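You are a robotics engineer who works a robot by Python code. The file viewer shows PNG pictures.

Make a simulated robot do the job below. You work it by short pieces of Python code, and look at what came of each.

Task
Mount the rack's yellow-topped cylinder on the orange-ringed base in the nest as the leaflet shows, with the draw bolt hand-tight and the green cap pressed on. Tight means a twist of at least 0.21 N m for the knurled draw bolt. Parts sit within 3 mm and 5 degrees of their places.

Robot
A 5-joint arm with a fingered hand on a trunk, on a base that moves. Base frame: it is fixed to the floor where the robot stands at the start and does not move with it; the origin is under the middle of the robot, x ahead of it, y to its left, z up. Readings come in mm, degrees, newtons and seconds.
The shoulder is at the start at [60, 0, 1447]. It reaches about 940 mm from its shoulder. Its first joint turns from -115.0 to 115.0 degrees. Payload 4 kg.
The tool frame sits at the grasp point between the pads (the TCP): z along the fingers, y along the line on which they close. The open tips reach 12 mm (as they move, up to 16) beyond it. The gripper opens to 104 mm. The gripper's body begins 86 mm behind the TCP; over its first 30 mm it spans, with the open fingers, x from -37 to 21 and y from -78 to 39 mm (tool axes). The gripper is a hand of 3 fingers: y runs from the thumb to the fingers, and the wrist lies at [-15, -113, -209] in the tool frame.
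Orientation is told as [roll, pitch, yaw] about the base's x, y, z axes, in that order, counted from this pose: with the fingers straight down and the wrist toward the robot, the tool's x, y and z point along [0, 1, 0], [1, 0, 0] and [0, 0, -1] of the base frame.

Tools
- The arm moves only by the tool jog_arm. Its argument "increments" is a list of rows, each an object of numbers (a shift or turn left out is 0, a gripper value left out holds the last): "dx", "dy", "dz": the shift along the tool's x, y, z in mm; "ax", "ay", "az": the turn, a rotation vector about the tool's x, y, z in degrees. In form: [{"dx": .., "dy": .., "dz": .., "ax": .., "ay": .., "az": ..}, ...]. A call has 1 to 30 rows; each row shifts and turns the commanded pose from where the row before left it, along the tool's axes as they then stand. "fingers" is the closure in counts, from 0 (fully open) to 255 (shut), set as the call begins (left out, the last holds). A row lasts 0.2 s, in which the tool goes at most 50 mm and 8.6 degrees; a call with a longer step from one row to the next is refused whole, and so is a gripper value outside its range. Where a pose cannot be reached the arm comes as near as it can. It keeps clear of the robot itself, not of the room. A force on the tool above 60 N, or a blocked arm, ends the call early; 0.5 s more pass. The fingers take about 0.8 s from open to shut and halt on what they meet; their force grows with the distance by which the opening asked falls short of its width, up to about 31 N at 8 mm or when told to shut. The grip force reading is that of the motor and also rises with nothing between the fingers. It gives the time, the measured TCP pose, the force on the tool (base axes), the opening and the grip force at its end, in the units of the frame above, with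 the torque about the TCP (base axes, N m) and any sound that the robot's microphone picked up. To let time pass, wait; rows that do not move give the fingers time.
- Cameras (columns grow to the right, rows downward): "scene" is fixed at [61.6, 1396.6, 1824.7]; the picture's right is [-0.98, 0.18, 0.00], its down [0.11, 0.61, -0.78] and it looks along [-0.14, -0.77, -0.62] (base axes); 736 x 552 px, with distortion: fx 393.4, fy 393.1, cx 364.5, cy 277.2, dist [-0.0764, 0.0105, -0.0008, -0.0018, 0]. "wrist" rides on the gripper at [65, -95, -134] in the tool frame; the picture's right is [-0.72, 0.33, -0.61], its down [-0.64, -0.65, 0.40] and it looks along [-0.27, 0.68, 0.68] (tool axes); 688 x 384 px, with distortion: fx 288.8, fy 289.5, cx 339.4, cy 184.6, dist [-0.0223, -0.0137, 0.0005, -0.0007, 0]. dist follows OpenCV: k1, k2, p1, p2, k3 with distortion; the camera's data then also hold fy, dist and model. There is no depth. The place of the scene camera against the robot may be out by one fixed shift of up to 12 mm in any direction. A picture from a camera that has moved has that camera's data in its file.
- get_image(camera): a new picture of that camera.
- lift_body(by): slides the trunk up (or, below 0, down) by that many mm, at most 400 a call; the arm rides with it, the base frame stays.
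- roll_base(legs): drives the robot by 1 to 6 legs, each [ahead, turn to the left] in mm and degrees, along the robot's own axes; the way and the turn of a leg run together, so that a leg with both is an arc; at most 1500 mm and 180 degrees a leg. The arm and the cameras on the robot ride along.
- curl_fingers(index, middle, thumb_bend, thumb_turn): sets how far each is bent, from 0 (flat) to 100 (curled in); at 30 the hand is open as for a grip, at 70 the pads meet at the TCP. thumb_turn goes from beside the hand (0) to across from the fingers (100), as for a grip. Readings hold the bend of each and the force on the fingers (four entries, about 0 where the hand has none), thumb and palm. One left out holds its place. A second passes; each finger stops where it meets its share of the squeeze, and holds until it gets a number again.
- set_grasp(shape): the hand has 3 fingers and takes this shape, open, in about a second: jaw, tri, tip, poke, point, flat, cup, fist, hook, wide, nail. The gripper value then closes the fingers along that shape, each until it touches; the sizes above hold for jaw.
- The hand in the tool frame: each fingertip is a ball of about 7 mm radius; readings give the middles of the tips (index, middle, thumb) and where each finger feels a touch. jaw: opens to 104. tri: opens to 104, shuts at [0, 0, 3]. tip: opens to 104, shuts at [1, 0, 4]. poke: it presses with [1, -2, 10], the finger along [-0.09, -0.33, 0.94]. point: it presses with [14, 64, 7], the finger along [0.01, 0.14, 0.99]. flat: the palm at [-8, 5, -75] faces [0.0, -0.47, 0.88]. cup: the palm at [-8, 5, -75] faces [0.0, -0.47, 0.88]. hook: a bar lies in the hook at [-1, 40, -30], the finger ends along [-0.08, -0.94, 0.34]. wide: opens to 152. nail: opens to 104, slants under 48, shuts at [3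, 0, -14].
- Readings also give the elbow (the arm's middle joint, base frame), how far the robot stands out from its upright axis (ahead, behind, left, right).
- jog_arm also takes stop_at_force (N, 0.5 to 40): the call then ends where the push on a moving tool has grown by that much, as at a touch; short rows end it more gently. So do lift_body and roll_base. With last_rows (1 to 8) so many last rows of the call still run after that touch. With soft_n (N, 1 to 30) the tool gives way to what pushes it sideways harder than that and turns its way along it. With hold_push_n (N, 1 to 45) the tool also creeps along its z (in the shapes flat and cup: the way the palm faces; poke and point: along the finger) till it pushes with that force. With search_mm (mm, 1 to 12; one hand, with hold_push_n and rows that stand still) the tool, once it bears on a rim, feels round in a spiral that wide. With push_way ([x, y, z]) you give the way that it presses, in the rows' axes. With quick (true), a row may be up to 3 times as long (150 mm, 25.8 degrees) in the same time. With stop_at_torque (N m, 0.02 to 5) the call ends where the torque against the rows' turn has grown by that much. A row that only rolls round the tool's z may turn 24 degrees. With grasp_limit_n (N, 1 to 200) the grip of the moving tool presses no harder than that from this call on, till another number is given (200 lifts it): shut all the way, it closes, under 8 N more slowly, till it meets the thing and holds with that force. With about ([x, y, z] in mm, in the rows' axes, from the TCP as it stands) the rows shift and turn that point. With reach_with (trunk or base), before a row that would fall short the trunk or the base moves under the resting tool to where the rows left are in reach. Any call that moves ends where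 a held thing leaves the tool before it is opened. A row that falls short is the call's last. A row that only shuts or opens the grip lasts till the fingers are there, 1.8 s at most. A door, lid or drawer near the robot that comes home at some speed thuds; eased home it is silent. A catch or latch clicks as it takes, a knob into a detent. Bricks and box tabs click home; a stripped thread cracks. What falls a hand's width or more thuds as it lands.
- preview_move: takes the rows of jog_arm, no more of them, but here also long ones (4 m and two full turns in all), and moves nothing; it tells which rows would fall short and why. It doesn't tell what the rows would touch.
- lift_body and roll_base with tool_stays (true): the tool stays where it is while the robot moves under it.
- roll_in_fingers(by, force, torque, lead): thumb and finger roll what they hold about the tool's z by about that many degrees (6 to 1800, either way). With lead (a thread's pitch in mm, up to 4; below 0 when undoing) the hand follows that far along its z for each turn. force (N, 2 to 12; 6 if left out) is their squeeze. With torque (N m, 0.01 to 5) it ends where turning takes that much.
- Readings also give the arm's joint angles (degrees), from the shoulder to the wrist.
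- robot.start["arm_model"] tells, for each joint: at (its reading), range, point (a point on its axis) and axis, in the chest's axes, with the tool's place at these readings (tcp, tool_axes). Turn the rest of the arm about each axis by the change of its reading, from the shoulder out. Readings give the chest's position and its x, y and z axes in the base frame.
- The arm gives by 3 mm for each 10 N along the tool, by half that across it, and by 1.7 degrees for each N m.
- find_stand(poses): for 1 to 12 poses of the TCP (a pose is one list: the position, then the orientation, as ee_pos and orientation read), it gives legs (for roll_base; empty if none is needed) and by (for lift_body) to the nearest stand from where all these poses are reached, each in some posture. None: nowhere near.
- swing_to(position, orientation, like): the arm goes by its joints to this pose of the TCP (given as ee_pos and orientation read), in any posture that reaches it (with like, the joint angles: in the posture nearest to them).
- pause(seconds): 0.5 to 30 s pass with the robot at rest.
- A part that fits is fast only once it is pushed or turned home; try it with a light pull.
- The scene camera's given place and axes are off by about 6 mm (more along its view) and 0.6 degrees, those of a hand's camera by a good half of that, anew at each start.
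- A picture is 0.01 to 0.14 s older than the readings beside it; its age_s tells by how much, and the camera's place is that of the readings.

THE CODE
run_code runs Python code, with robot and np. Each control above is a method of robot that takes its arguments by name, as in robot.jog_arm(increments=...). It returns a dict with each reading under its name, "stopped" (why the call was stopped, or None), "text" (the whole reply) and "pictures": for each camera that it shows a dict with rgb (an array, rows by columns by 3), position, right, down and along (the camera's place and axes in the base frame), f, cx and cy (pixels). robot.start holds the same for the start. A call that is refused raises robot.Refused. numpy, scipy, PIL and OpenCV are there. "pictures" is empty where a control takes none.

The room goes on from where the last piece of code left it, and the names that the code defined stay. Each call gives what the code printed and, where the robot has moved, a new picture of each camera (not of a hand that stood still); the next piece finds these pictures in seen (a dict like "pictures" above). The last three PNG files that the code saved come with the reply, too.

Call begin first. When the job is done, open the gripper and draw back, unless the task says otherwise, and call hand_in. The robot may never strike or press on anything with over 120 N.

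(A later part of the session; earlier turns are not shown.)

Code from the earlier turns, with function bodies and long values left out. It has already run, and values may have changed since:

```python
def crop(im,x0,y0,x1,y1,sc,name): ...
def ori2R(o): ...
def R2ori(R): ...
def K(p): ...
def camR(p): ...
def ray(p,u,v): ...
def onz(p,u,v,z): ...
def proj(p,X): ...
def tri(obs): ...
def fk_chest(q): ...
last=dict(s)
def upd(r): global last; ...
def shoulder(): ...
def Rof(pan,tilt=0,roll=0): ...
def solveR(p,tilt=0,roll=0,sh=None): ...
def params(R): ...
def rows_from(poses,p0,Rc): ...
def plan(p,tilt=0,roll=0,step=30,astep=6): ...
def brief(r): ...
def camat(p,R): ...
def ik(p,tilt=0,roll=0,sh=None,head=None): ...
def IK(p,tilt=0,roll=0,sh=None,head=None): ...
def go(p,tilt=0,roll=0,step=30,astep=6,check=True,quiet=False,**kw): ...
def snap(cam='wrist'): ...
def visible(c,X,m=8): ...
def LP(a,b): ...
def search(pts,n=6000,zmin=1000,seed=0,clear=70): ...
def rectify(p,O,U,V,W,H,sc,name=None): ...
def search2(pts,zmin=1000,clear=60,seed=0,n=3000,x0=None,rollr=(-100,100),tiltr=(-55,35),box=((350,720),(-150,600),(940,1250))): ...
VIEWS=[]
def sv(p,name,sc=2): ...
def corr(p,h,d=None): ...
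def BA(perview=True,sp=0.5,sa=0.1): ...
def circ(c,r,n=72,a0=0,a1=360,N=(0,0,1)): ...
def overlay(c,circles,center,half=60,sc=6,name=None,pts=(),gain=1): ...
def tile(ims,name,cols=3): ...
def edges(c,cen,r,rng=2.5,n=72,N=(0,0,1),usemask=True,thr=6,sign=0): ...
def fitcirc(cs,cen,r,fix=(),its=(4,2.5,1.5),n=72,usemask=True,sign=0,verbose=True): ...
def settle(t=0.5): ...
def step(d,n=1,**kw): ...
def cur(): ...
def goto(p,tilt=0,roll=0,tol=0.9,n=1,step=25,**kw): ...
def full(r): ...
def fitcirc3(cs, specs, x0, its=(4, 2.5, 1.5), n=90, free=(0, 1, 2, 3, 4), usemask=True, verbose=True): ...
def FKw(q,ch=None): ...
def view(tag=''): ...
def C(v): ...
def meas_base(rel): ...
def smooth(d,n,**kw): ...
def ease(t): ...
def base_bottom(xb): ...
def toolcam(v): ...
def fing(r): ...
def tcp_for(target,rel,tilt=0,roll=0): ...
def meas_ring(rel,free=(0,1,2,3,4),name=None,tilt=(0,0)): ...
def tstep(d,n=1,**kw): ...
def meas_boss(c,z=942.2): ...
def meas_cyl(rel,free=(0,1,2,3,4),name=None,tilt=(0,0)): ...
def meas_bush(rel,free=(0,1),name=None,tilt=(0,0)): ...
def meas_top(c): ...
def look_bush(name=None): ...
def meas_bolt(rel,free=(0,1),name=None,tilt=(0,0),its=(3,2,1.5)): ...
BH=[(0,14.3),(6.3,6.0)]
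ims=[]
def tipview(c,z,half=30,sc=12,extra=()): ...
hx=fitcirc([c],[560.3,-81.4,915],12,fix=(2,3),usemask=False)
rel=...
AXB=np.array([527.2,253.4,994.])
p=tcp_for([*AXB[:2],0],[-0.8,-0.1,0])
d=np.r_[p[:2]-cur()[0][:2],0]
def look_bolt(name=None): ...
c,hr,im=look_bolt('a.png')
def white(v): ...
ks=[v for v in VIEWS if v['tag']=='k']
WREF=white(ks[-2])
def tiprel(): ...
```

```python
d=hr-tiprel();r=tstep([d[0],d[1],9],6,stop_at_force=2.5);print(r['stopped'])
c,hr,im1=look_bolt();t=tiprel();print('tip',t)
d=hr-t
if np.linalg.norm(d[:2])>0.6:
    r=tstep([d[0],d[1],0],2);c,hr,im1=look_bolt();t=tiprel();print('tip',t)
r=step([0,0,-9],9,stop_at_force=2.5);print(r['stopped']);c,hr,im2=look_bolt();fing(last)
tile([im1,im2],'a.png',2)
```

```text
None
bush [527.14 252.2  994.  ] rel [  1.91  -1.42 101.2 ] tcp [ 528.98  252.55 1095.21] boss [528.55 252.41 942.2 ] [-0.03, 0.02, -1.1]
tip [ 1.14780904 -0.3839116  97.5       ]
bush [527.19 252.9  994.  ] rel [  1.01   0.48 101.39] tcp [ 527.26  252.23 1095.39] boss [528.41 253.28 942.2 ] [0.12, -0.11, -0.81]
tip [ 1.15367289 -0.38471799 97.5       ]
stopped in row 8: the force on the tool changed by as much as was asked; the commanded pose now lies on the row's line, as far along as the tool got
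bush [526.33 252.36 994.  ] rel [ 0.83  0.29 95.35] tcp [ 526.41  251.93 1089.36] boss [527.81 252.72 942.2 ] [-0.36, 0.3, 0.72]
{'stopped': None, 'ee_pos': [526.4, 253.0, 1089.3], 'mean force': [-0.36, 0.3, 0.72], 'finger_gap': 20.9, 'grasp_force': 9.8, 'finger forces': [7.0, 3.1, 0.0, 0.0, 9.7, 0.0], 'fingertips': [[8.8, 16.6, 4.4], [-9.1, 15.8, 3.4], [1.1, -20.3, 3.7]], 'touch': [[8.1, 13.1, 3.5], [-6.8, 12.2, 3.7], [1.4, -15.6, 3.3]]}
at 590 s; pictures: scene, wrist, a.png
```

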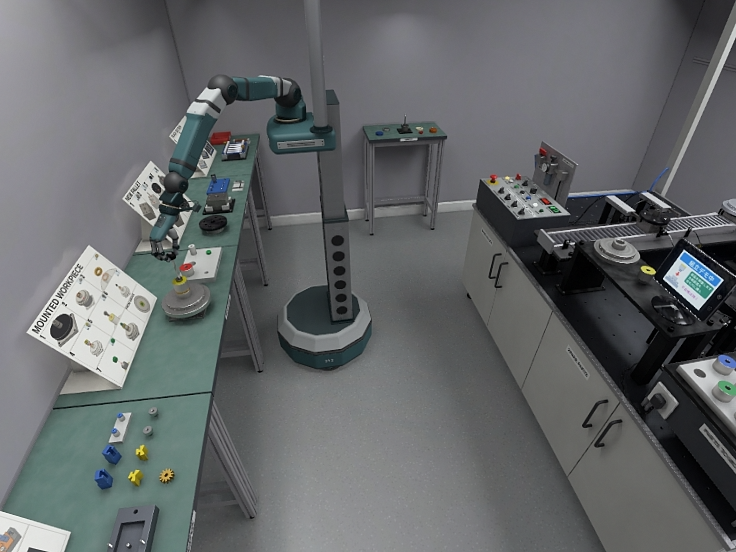

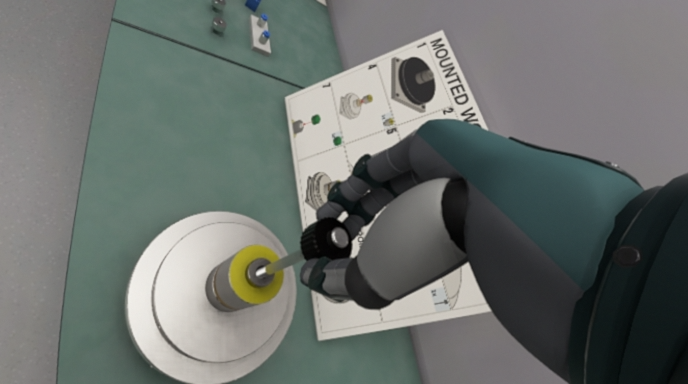

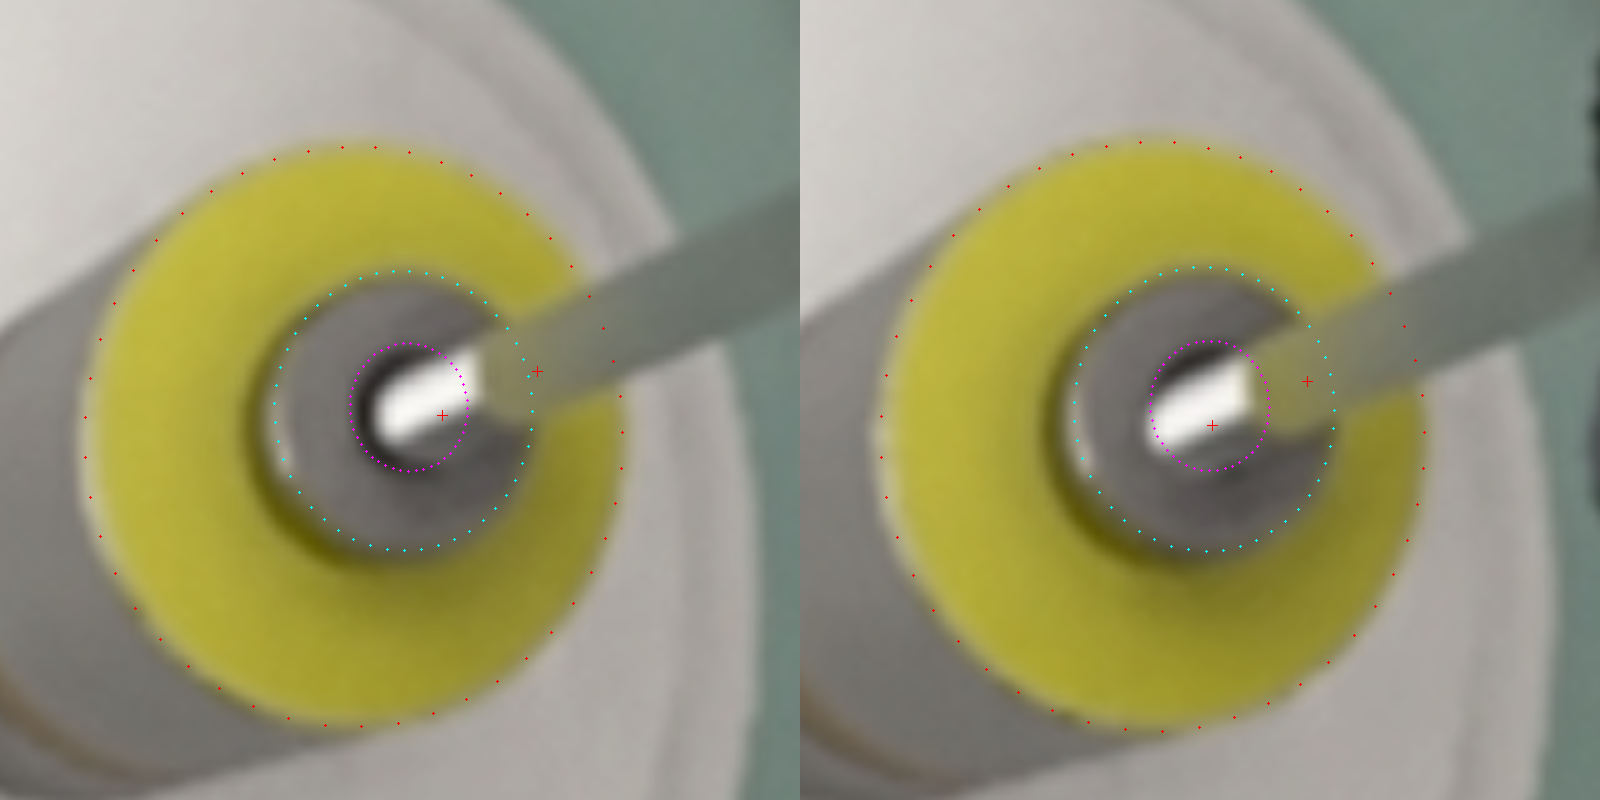

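```python
r=tstep([0,0,-1.5],2);r=tstep([-0.2,1.4,0],2);c,hr,im1=look_bolt();print(tiprel())
r=step([0,0,-8],8,stop_at_force=2.5);print(r['stopped']);c,hr,im2=look_bolt();fing(last)
tile([im1,im2],'a.png',2)
```

```text
bush [527.33 253.47 994.  ] rel [ 0.13 -0.23 96.79] tcp [ 527.18  253.89 1090.78] boss [528.53 253.92 942.2 ] [0.52, 0.04, -1.36]
[ 1.17793278 -0.208924   97.5       ]
None
bush [526.91 252.43 994.  ] rel [ 1.52 -1.13 88.89] tcp [ 528.45  252.65 1082.9 ] boss [528.19 253.02 942.2 ] [-0.09, 0.28, -1.59]
{'stopped': None, 'ee_pos': [527.9, 252.2, 1083.4], 'mean force': [-0.09, 0.28, -1.59], 'finger_gap': 20.8, 'grasp_force': 9.8, 'finger forces': [7.0, 3.1, 0.0, 0.0, 9.4, 0.0], 'fingertips': [[8.8, 16.6, 4.4], [-9.1, 15.8, 3.4], [1.1, -20.3, 3.7]], 'touch': [[7.2, 13.2, 4.4], [-5.7, 11.9, 4.6], [1.2, -15.8, 2.8]]}
at 594 s; pictures: scene, wrist, a.png
```

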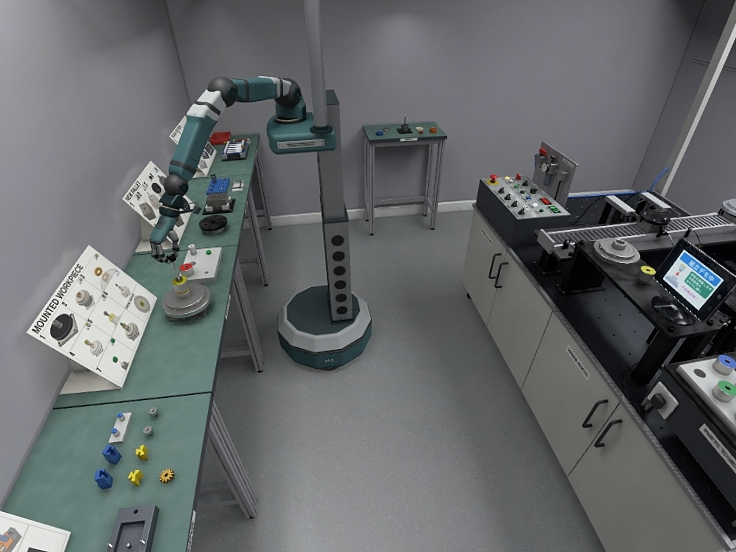

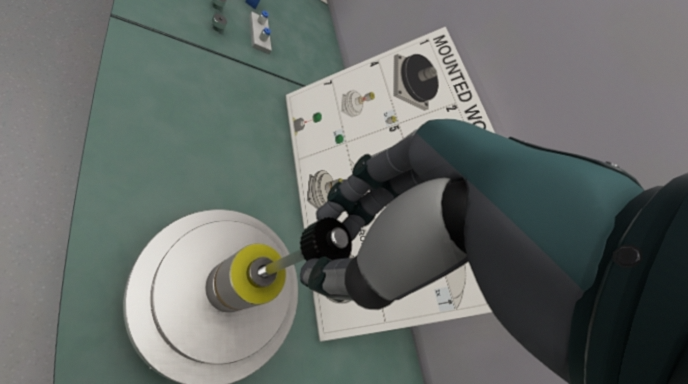

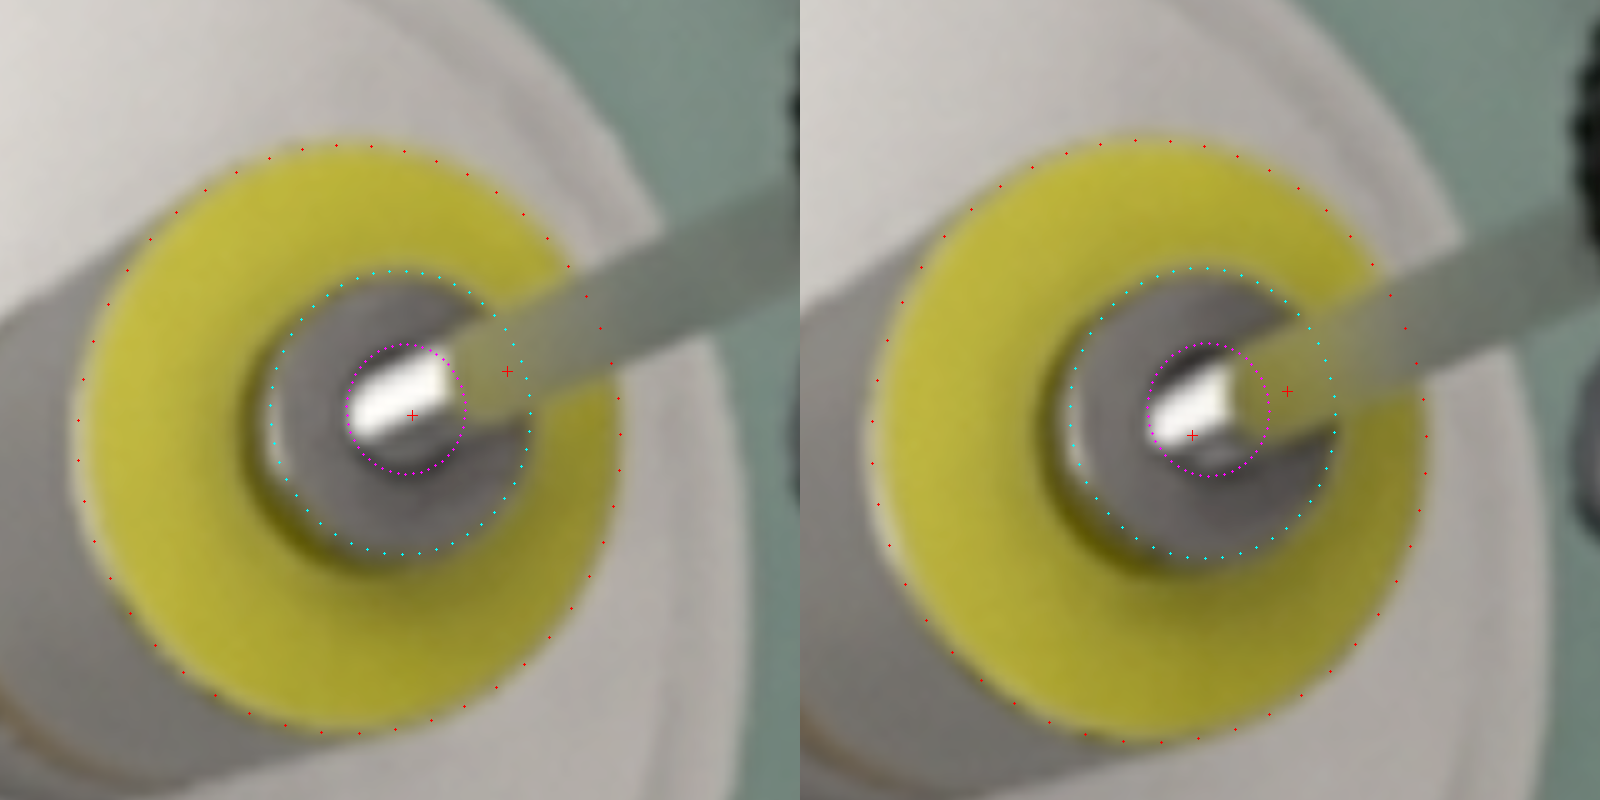

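```python
HEAD=np.array([-0.85,-0.1])
for i in range(9):
    d=np.clip((hr[:2]-HEAD)*0.5,-1,1)
    r=tstep([d[0],d[1],9],7,stop_at_force=3);print(r['stopped']);c,hr,im2=look_bolt('a.png')
    if r['stopped'] or last['mean force'][2]>1.2: break
fing(last)
```

```text
None
bush [527.13 253.1  994.  ] rel [ 0.18 -0.51 80.82] tcp [ 527.37  253.55 1074.82] boss [528.12 253.62 942.2 ] [-0.06, -0.13, -0.73]
None
bush [526.5  253.04 994.  ] rel [ 0.07 -0.76 71.  ] tcp [ 526.84  253.75 1065.  ] boss [527.78 253.61 942.2 ] [-0.09, 0.12, -1.36]
None
bush [526.43 253.26 994.  ] rel [-1.14 -0.29 63.37] tcp [ 525.56  254.33 1057.37] boss [527.71 253.7  942.2 ] [0.18, 0.05, -1.24]
None
bush [527. 253. 994.] rel [-0.7  -1.18 53.11] tcp [ 527.05  254.48 1047.1 ] boss [528.59 253.53 942.2 ] [0.3, 0.29, -1.63]
None
bush [527.55 253.41 994.  ] rel [-1.88  0.22 44.69] tcp [ 525.82  254.51 1038.68] boss [528.03 254.02 942.2 ] [1.01, 0.05, -0.96]
None
bush [526.75 252.62 994.  ] rel [-0.67  0.02 34.48] tcp [ 526.13  253.1  1028.48] boss [527.81 253.97 942.2 ] [0.28, 0.24, -1.49]
None
bush [526.48 252.53 994.  ] rel [-0.06 -0.42 25.67] tcp [ 526.62  252.95 1019.67] boss [527.63 253.97 942.2 ] [0.11, 0.32, -1.09]
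None
bush [526.26 253.27 994.  ] rel [-0.87 -0.95 16.03] tcp [ 526.13  254.59 1010.03] boss [527.34 254.44 942.2 ] [0.14, -0.38, -1.07]
stopped in row 4: the force on the tool changed by as much as was asked; the commanded pose now lies on the row's line, as far along as the tool got
bush [526.1  252.56 994.  ] rel [-1.14 -0.7  15.29] tcp [ 525.6   253.85 1009.28] boss [527.52 253.78 942.2 ] [0.9, -0.16, 0.52]
{'stopped': None, 'ee_pos': [525.1, 253.1, 1008.8], 'mean force': [0.9, -0.16, 0.52], 'finger_gap': 19.5, 'grasp_force': 9.5, 'finger forces': [7.5, 3.7, 0.0, 0.1, 9.8, 0.1], 'fingertips': [[8.8, 16.6, 4.4], [-9.1, 15.8, 3.4], [0.9, -21.1, 3.8]], 'touch': [[7.1, 13.5, 4.1], [-6.3, 12.3, 4.3], [1.3, -16.2, 2.8]]}
at 613 s; pictures: scene, wrist, a.png
```

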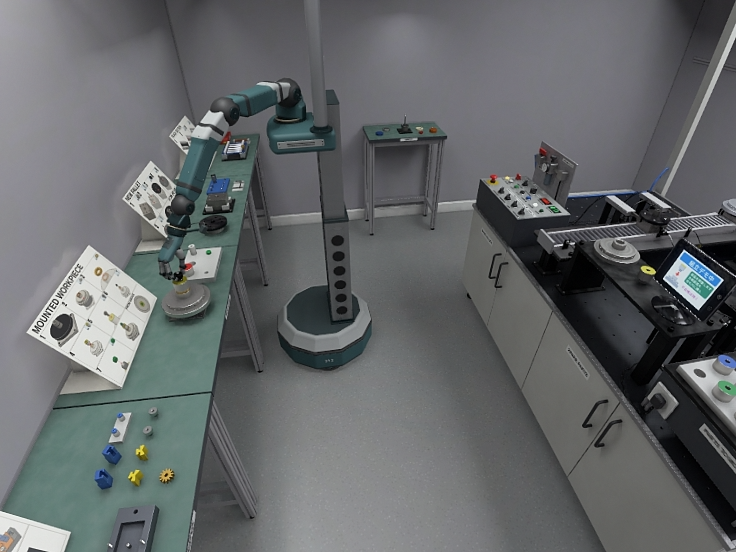

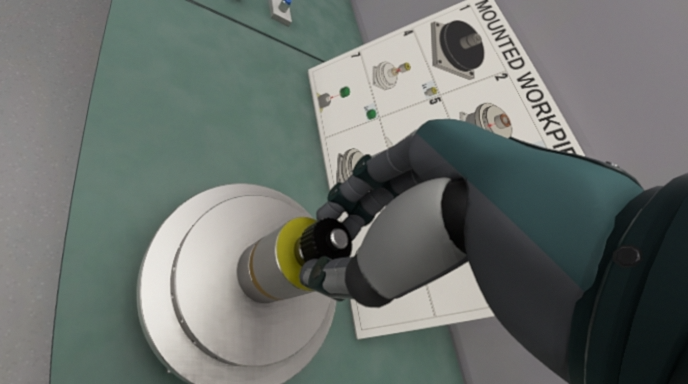

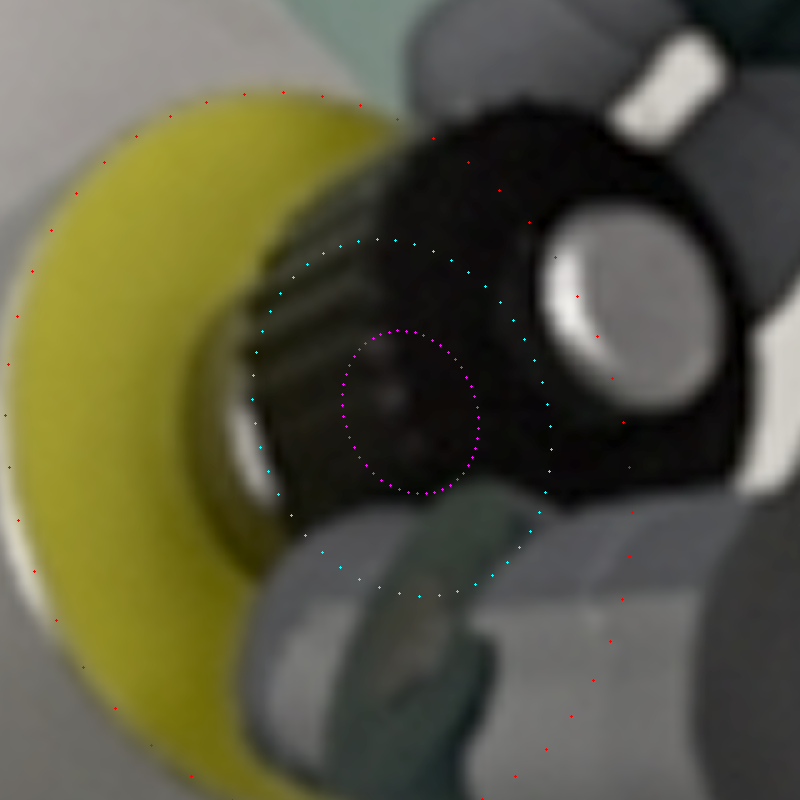

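```python
r=upd(robot.jog_arm(increments=[{}]*4,fingers=135));fing(r)
rel,xk,c=meas_bolt([-0.8,-0.1,-2.9])
r=smooth([0,0,40],8)
upd(robot.set_grasp(shape='tip'));r=upd(robot.jog_arm(increments=[{}]*3,fingers=150));fing(r)
rel,xk,c=meas_bolt([-0.8,-0.1,cur()[0][2]-1012.2],name='a.png')
HB=np.array([xk[0],xk[1],1012.2])
r=goto([526.6,253.4,1008.7],step=8,stop_at_force=4)
rel,xk,c=meas_bolt([0,0,cur()[0][2]-1012.2],name='b.png');fing(last)
```

```text
{'stopped': None, 'ee_pos': [524.9, 253.1, 1008.6], 'mean force': [-0.02, 0.02, 0.29], 'finger_gap': 47.3, 'grasp_force': 0.1, 'finger forces': [0.0, 0.0, 0.0, 0.0, 0.1, 0.1], 'fingertips': [[9.1, 32.9, 4.2], [-9.5, 31.5, 4.1], [-0.3, -32.9, 2.9]], 'touch': None}
bolt [ 526.28  253.05 1012.06    0.      0.  ] tcp [ 525.5   253.87 1009.16] rel [-1.13 -0.15 -2.9 ] [-0.12, 0.16, -0.01]
{'stopped': None, 'ee_pos': [525.4, 254.0, 1048.1], 'mean force': [-0.05, 0.09, -0.07], 'finger_gap': 42.3, 'grasp_force': 0.1, 'finger forces': [0.0, 0.0, 0.1, 0.1, 0.1, 0.0], 'fingertips': [[-0.1, 28.1, 4.3], [-9.0, -4.4, -47.0], [0.3, -29.6, 3.5]], 'touch': None}
bolt [ 526.5   253.18 1012.25    0.      0.  ] tcp [ 525.73  254.17 1049.33] rel [-1.15 -0.3  37.08] [0.36, 0.0, 0.08]
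{'stopped': None, 'ee_pos': [525.9, 252.6, 1008.9], 'orientation': [0.1, 0.0, 50.7], 'contact_force': [0.2, -0.9, 0.0], 'moment': [0.0, -0.01, 0.01], 'finger_gap': 42.8, 'grasp_force': 0.1, 'joint angles': [-51.5, 82.1, 0.0, 56.0, 0.0, 5.1, 0.0]}
bolt [ 526.45  253.04 1012.23    0.      0.  ] tcp [ 526.22  252.59 1008.98] rel [ 0.12  0.5  -3.26] [0.06, -0.01, -0.11]
{'stopped': None, 'ee_pos': [525.9, 252.6, 1008.9], 'mean force': [0.06, -0.01, -0.11], 'finger_gap': 42.8, 'grasp_force': 0.1, 'finger forces': [0.0, 0.1, 0.1, 0.0, 0.1, 0.1], 'fingertips': [[-0.1, 28.1, 4.3], [-9.0, -4.4, -47.0], [0.3, -29.6, 3.5]], 'touch': [[7.1, 13.5, 4.1], [-6.3, 12.3, 4.3], [1.3, -16.2, 2.8]]}
at 624 s; pictures: scene, wrist, a.png, b.png
```

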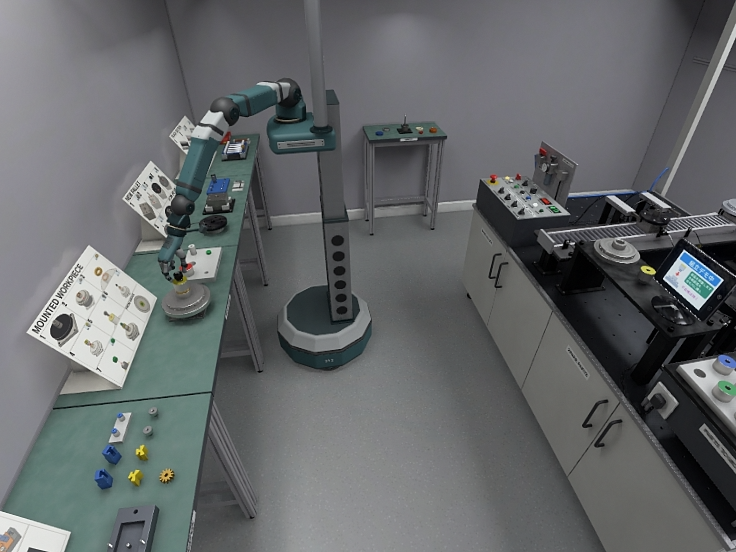

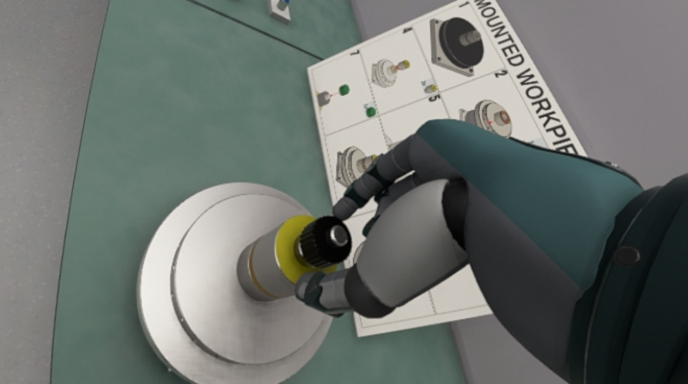

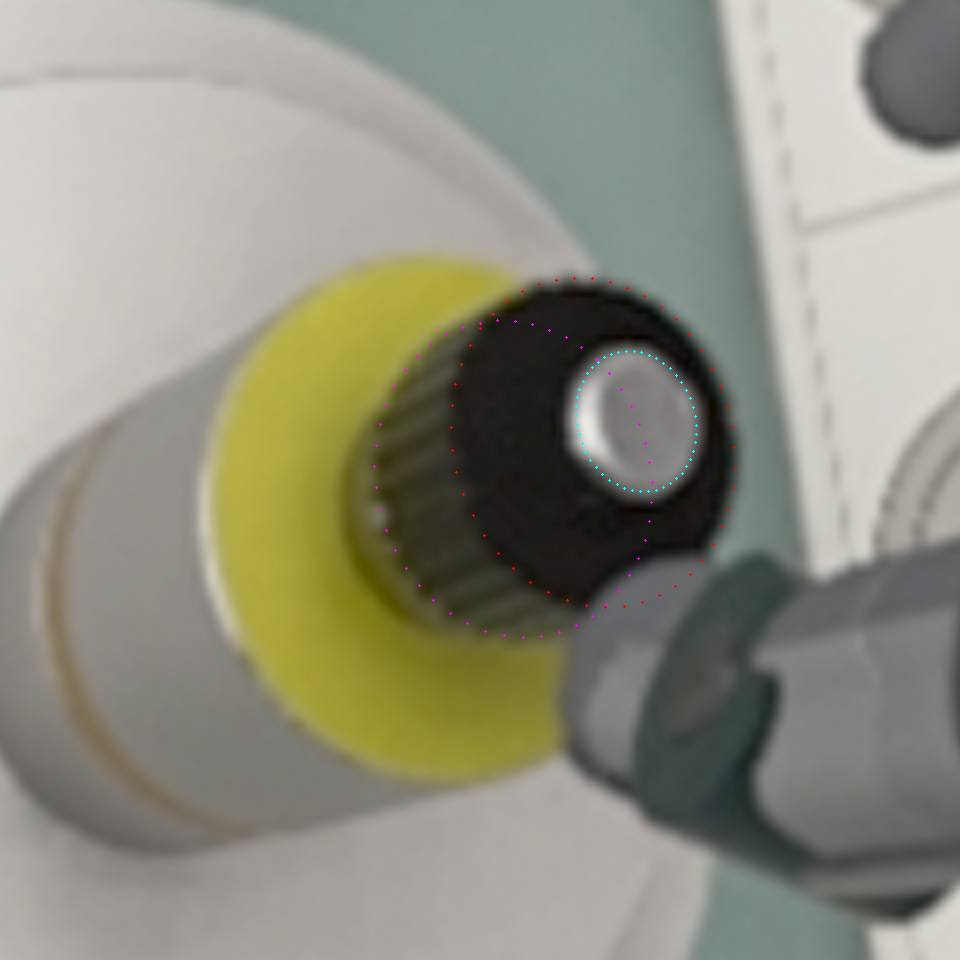

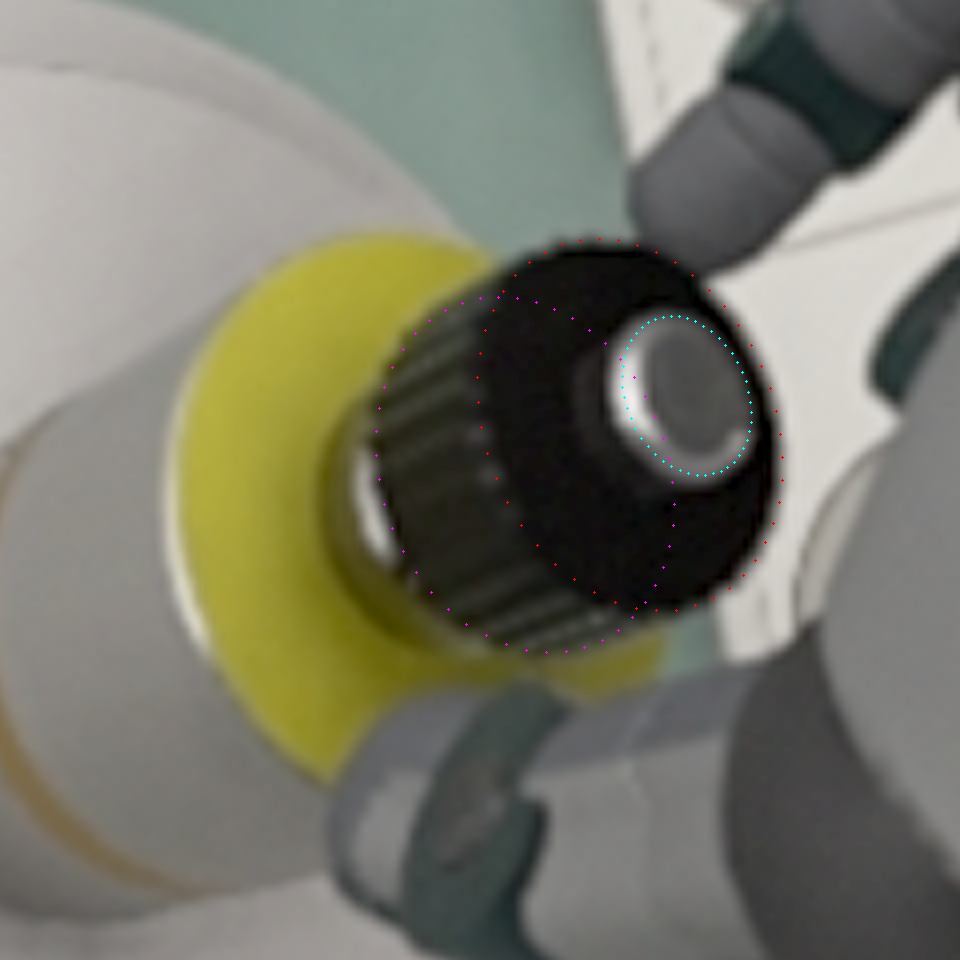

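```python
def head_h(name=None,h0=26.5):
    c=C(view('h'));y_,cc=fitcirc3([c],[(0,24.5)],[526.8,253.3,985.7],free=(0,1),verbose=False)
    k_,cc2=fitcirc3([c],BH,[y_[0],y_[1],985.7+h0],free=(2,),verbose=False,usemask=False)
    k2,_=fitcirc3([c],BH,k_[:3],free=(0,1),verbose=False,usemask=False,its=(2,1.5))
    print('yellow',np.round(y_[:3],2),'head above yellow',round(k_[2]-985.7,2),'head rel',np.round(c['R'].T@(k2[:3]-c['p']),2),'tcp',np.round(c['p'],2))
    im=overlay(c,cc+cc2+[(k_[:3]-[0,0,14],14.3)],k_[:3]-[0,0,20],60,8,name,gain=1.5);return k_[2]-985.7,c,im
hh,c,im0=head_h()
r=upd(robot.roll_in_fingers(by=360,force=6,torque=0.1,lead=1.25));full(r)
hh,c,im1=head_h(h0=hh-1);tile([im0,im1],'a.png',2)
```

```text
yellow [526.46 252.77 985.7 ] head above yellow 26.51 head rel [ 0.12  0.5  -3.23] tcp [ 526.22  252.59 1008.98]
time_s: 647.8
ee_pos: [527.6, 251.4, 1005.6]
orientation: [0.1, 0.0, 50.7]
contact_force: [-0.4, -0.5, 0.0]
mean force: [0.56, 0.08, -0.08]
moment: [0.03, -0.01, 0.02]
finger_gap: 28.1
grasp_force: 0.2
shape: tip
bend: [58.0, 96.0, 64.0, 100.0]
finger forces: [0.1, 0.0, 0.0, 0.0, 0.0, 0.1]
fingertips: [[8.5, 22.7, 3.8], [-9.7, -3.5, -50.8], [-8.4, -19.8, 2.7]]
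joint angles: [-51.5, 82.3, 0.0, 55.7, 0.0, 5.1, 0.0]
elbow: [301.7, -53.4, 1454.2]
trunk travel left (down, up): [-960.0, 30.0]
robot x, y, heading: [25.3, -313.3, -0.7]
stands out: [540.0, 286.0, 622.0, 326.0]
chest position: [24.2, -312.9, 1447.9]
chest axes: [[0.9999, -0.0109, 0.0], [0.0109, 0.9999, -0.0002], [0.0, 0.0002, 1.0]]
fingers rolled: 363.0
strokes: 10
yellow [528.42 253.78 985.7 ] head above yellow 25.33 head rel [-0.59  2.   -3.99] tcp [ 526.61  252.77 1007.05]
at 648 s; pictures: scene, wrist, a.png
```

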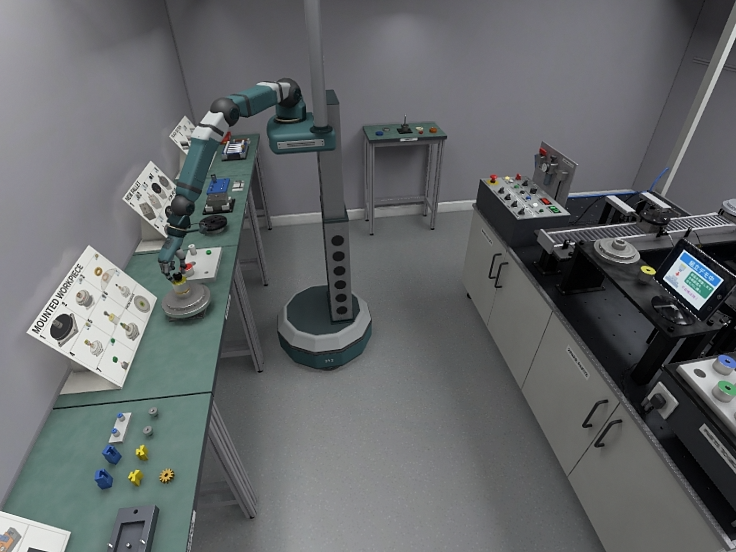

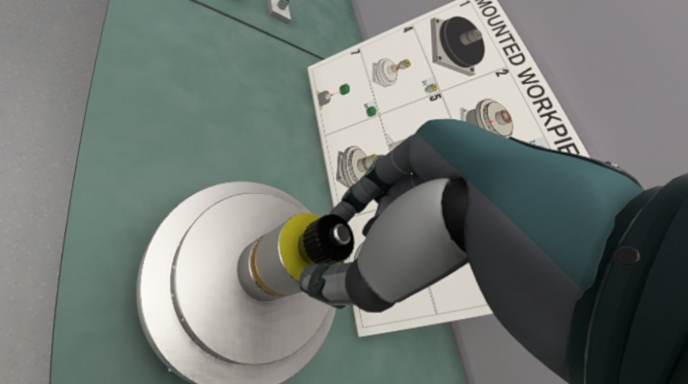

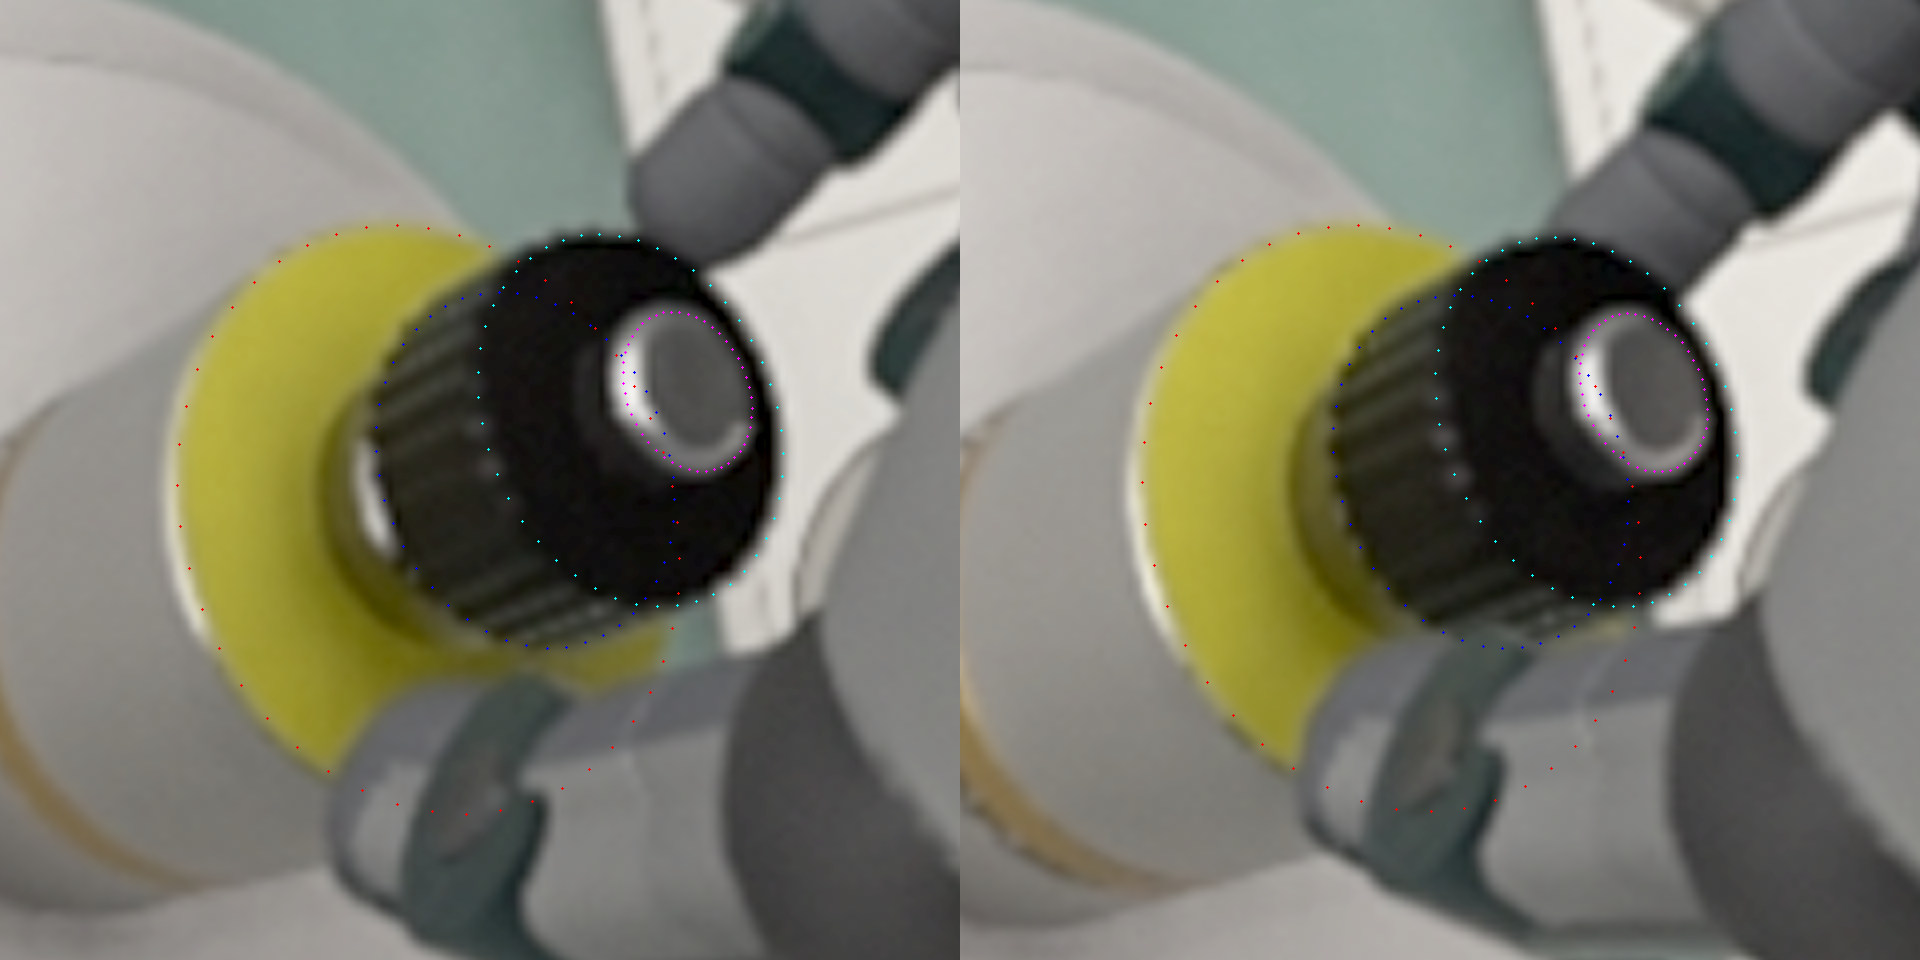

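```python
r=tstep([-0.3,1.3,-0.5],2)
def rollrep(r):
    print({k:v for k,v in r.items() if k in('stopped','time_s','ee_pos','moment','finger_gap','grasp_force','fingertips','mean force')});print(r['text'].split('chest axes')[-1].split('\n')[1:])
r=upd(robot.roll_in_fingers(by=540,force=6,torque=0.1,lead=1.25));rollrep(r)
hh,c,im1=head_h(h0=hh-1.8)
r=upd(robot.roll_in_fingers(by=540,force=6,torque=0.1,lead=1.25));rollrep(r)
hh,c,im2=head_h(h0=hh-1);tile([im1,im2],'a.png',2)
```

```text
{'stopped': None, 'time_s': 681.3, 'ee_pos': [528.6, 253.4, 1006.1], 'mean force': [0.77, 0.32, 0.16], 'moment': [-0.03, -0.02, 0.0], 'finger_gap': 26.3, 'grasp_force': 0.0, 'fingertips': [[7.4, 22.9, 5.1], [-9.1, -2.9, -49.4], [-8.0, -20.6, 3.4]]}
['fingers rolled: 539.0', 'strokes: 15']
yellow [529.36 253.7  985.7 ] head above yellow 23.16 head rel [-0.57  0.51 -2.71] tcp [ 528.51  253.6  1006.15]
{'stopped': 'the wrist has no room to roll', 'time_s': 705.0, 'ee_pos': [528.9, 253.0, 1005.8], 'mean force': [1.3, 0.09, 0.22], 'moment': [0.02, -0.01, -0.03], 'finger_gap': 26.7, 'grasp_force': 8.8, 'fingertips': [[0.9, 19.9, 3.1], [-8.7, -1.3, -59.2], [0.6, -19.1, 3.2]]}
['fingers rolled: 257.0', 'strokes: 7', 'stopped: the wrist has no room to roll']
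yellow [529.69 253.93 985.7 ] head above yellow 22.49 head rel [-0.47  1.1  -2.09] tcp [ 528.57  253.61 1006.1 ]
at 706 s; pictures: scene, wrist, a.png
```

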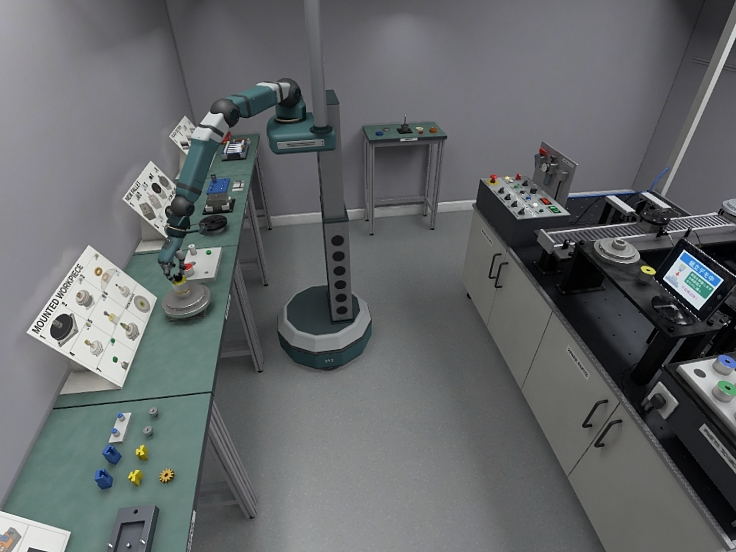

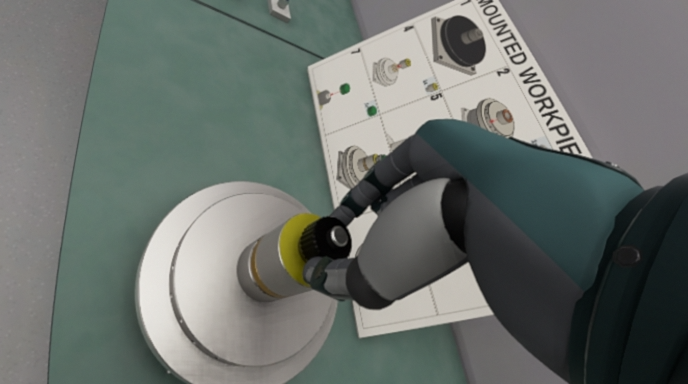

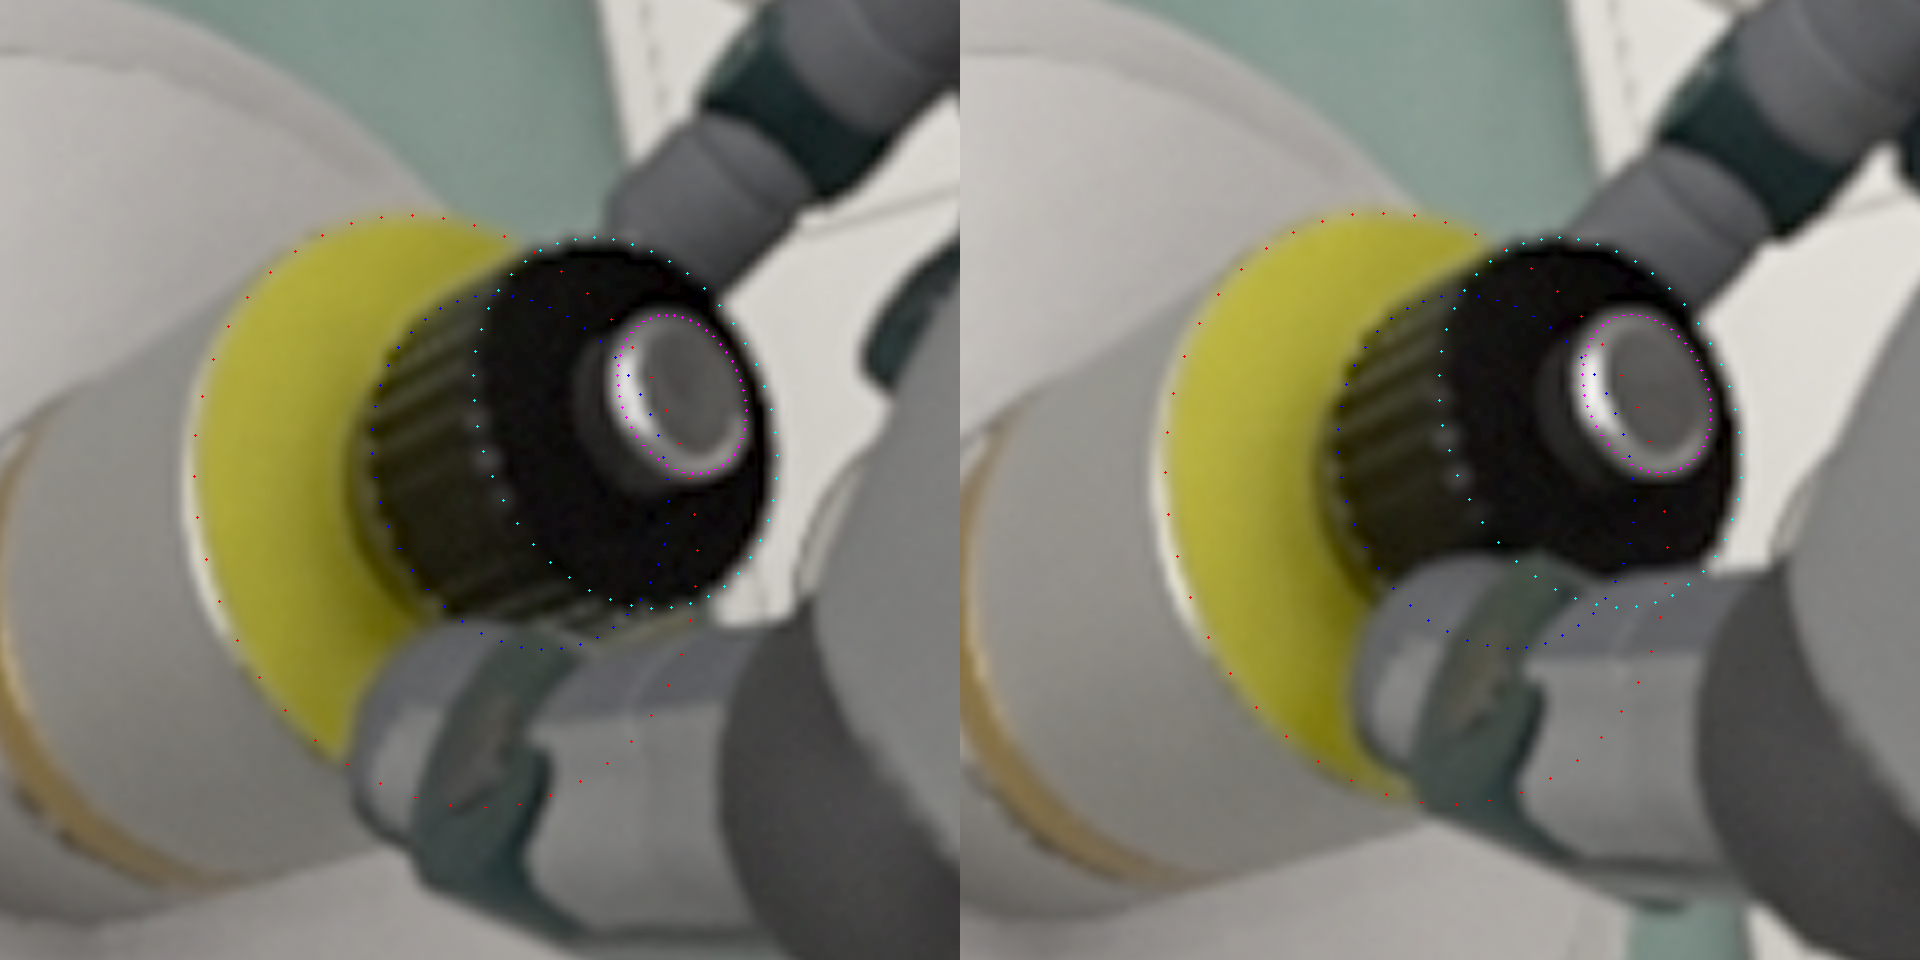

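```python
r=upd(robot.roll_in_fingers(by=120,force=12,torque=0.26,lead=1.25));full(r)
hh,c,im2=head_h(h0=22.4,name='a.png')
```

```text
time_s: 716.4
ee_pos: [529.4, 252.9, 1005.0]
orientation: [0.1, 0.0, 50.7]
contact_force: [-0.7, -1.4, 0.4]
mean force: [0.18, -0.5, 0.02]
moment: [-0.02, -0.02, 0.01]
finger_gap: 27.3
grasp_force: 10.2
shape: tip
bend: [60.0, 100.0, 60.0, 100.0]
finger forces: [7.2, 0.1, 0.0, 0.1, 7.8, 0.0]
fingertips: [[0.3, 19.1, 2.9], [-9.5, -2.0, -57.9], [0.1, -19.9, 3.0]]
touch: [[-0.1, 14.6, 3.4], -, [0.8, -14.5, 3.2]]
joint angles: [-51.4, 83.0, 0.0, 54.6, 0.0, 5.6, 0.0]
elbow: [300.4, -51.3, 1452.2]
trunk travel left (down, up): [-960.0, 30.0]
robot x, y, heading: [25.3, -313.3, -0.7]
stands out: [542.0, 286.0, 616.0, 326.0]
chest position: [24.4, -312.9, 1447.9]
chest axes: [[0.9999, -0.0108, -0.0001], [0.0108, 0.9999, -0.0003], [0.0001, 0.0003, 1.0]]
fingers rolled: 60.0
strokes: 2
stopped: the wrist has no room to roll
yellow [529.02 253.87 985.7 ] head above yellow 22.36 head rel [ 0.42  0.19 -2.33] tcp [ 529.11  253.64 1005.73]
at 717 s; pictures: scene, wrist, a.png
```

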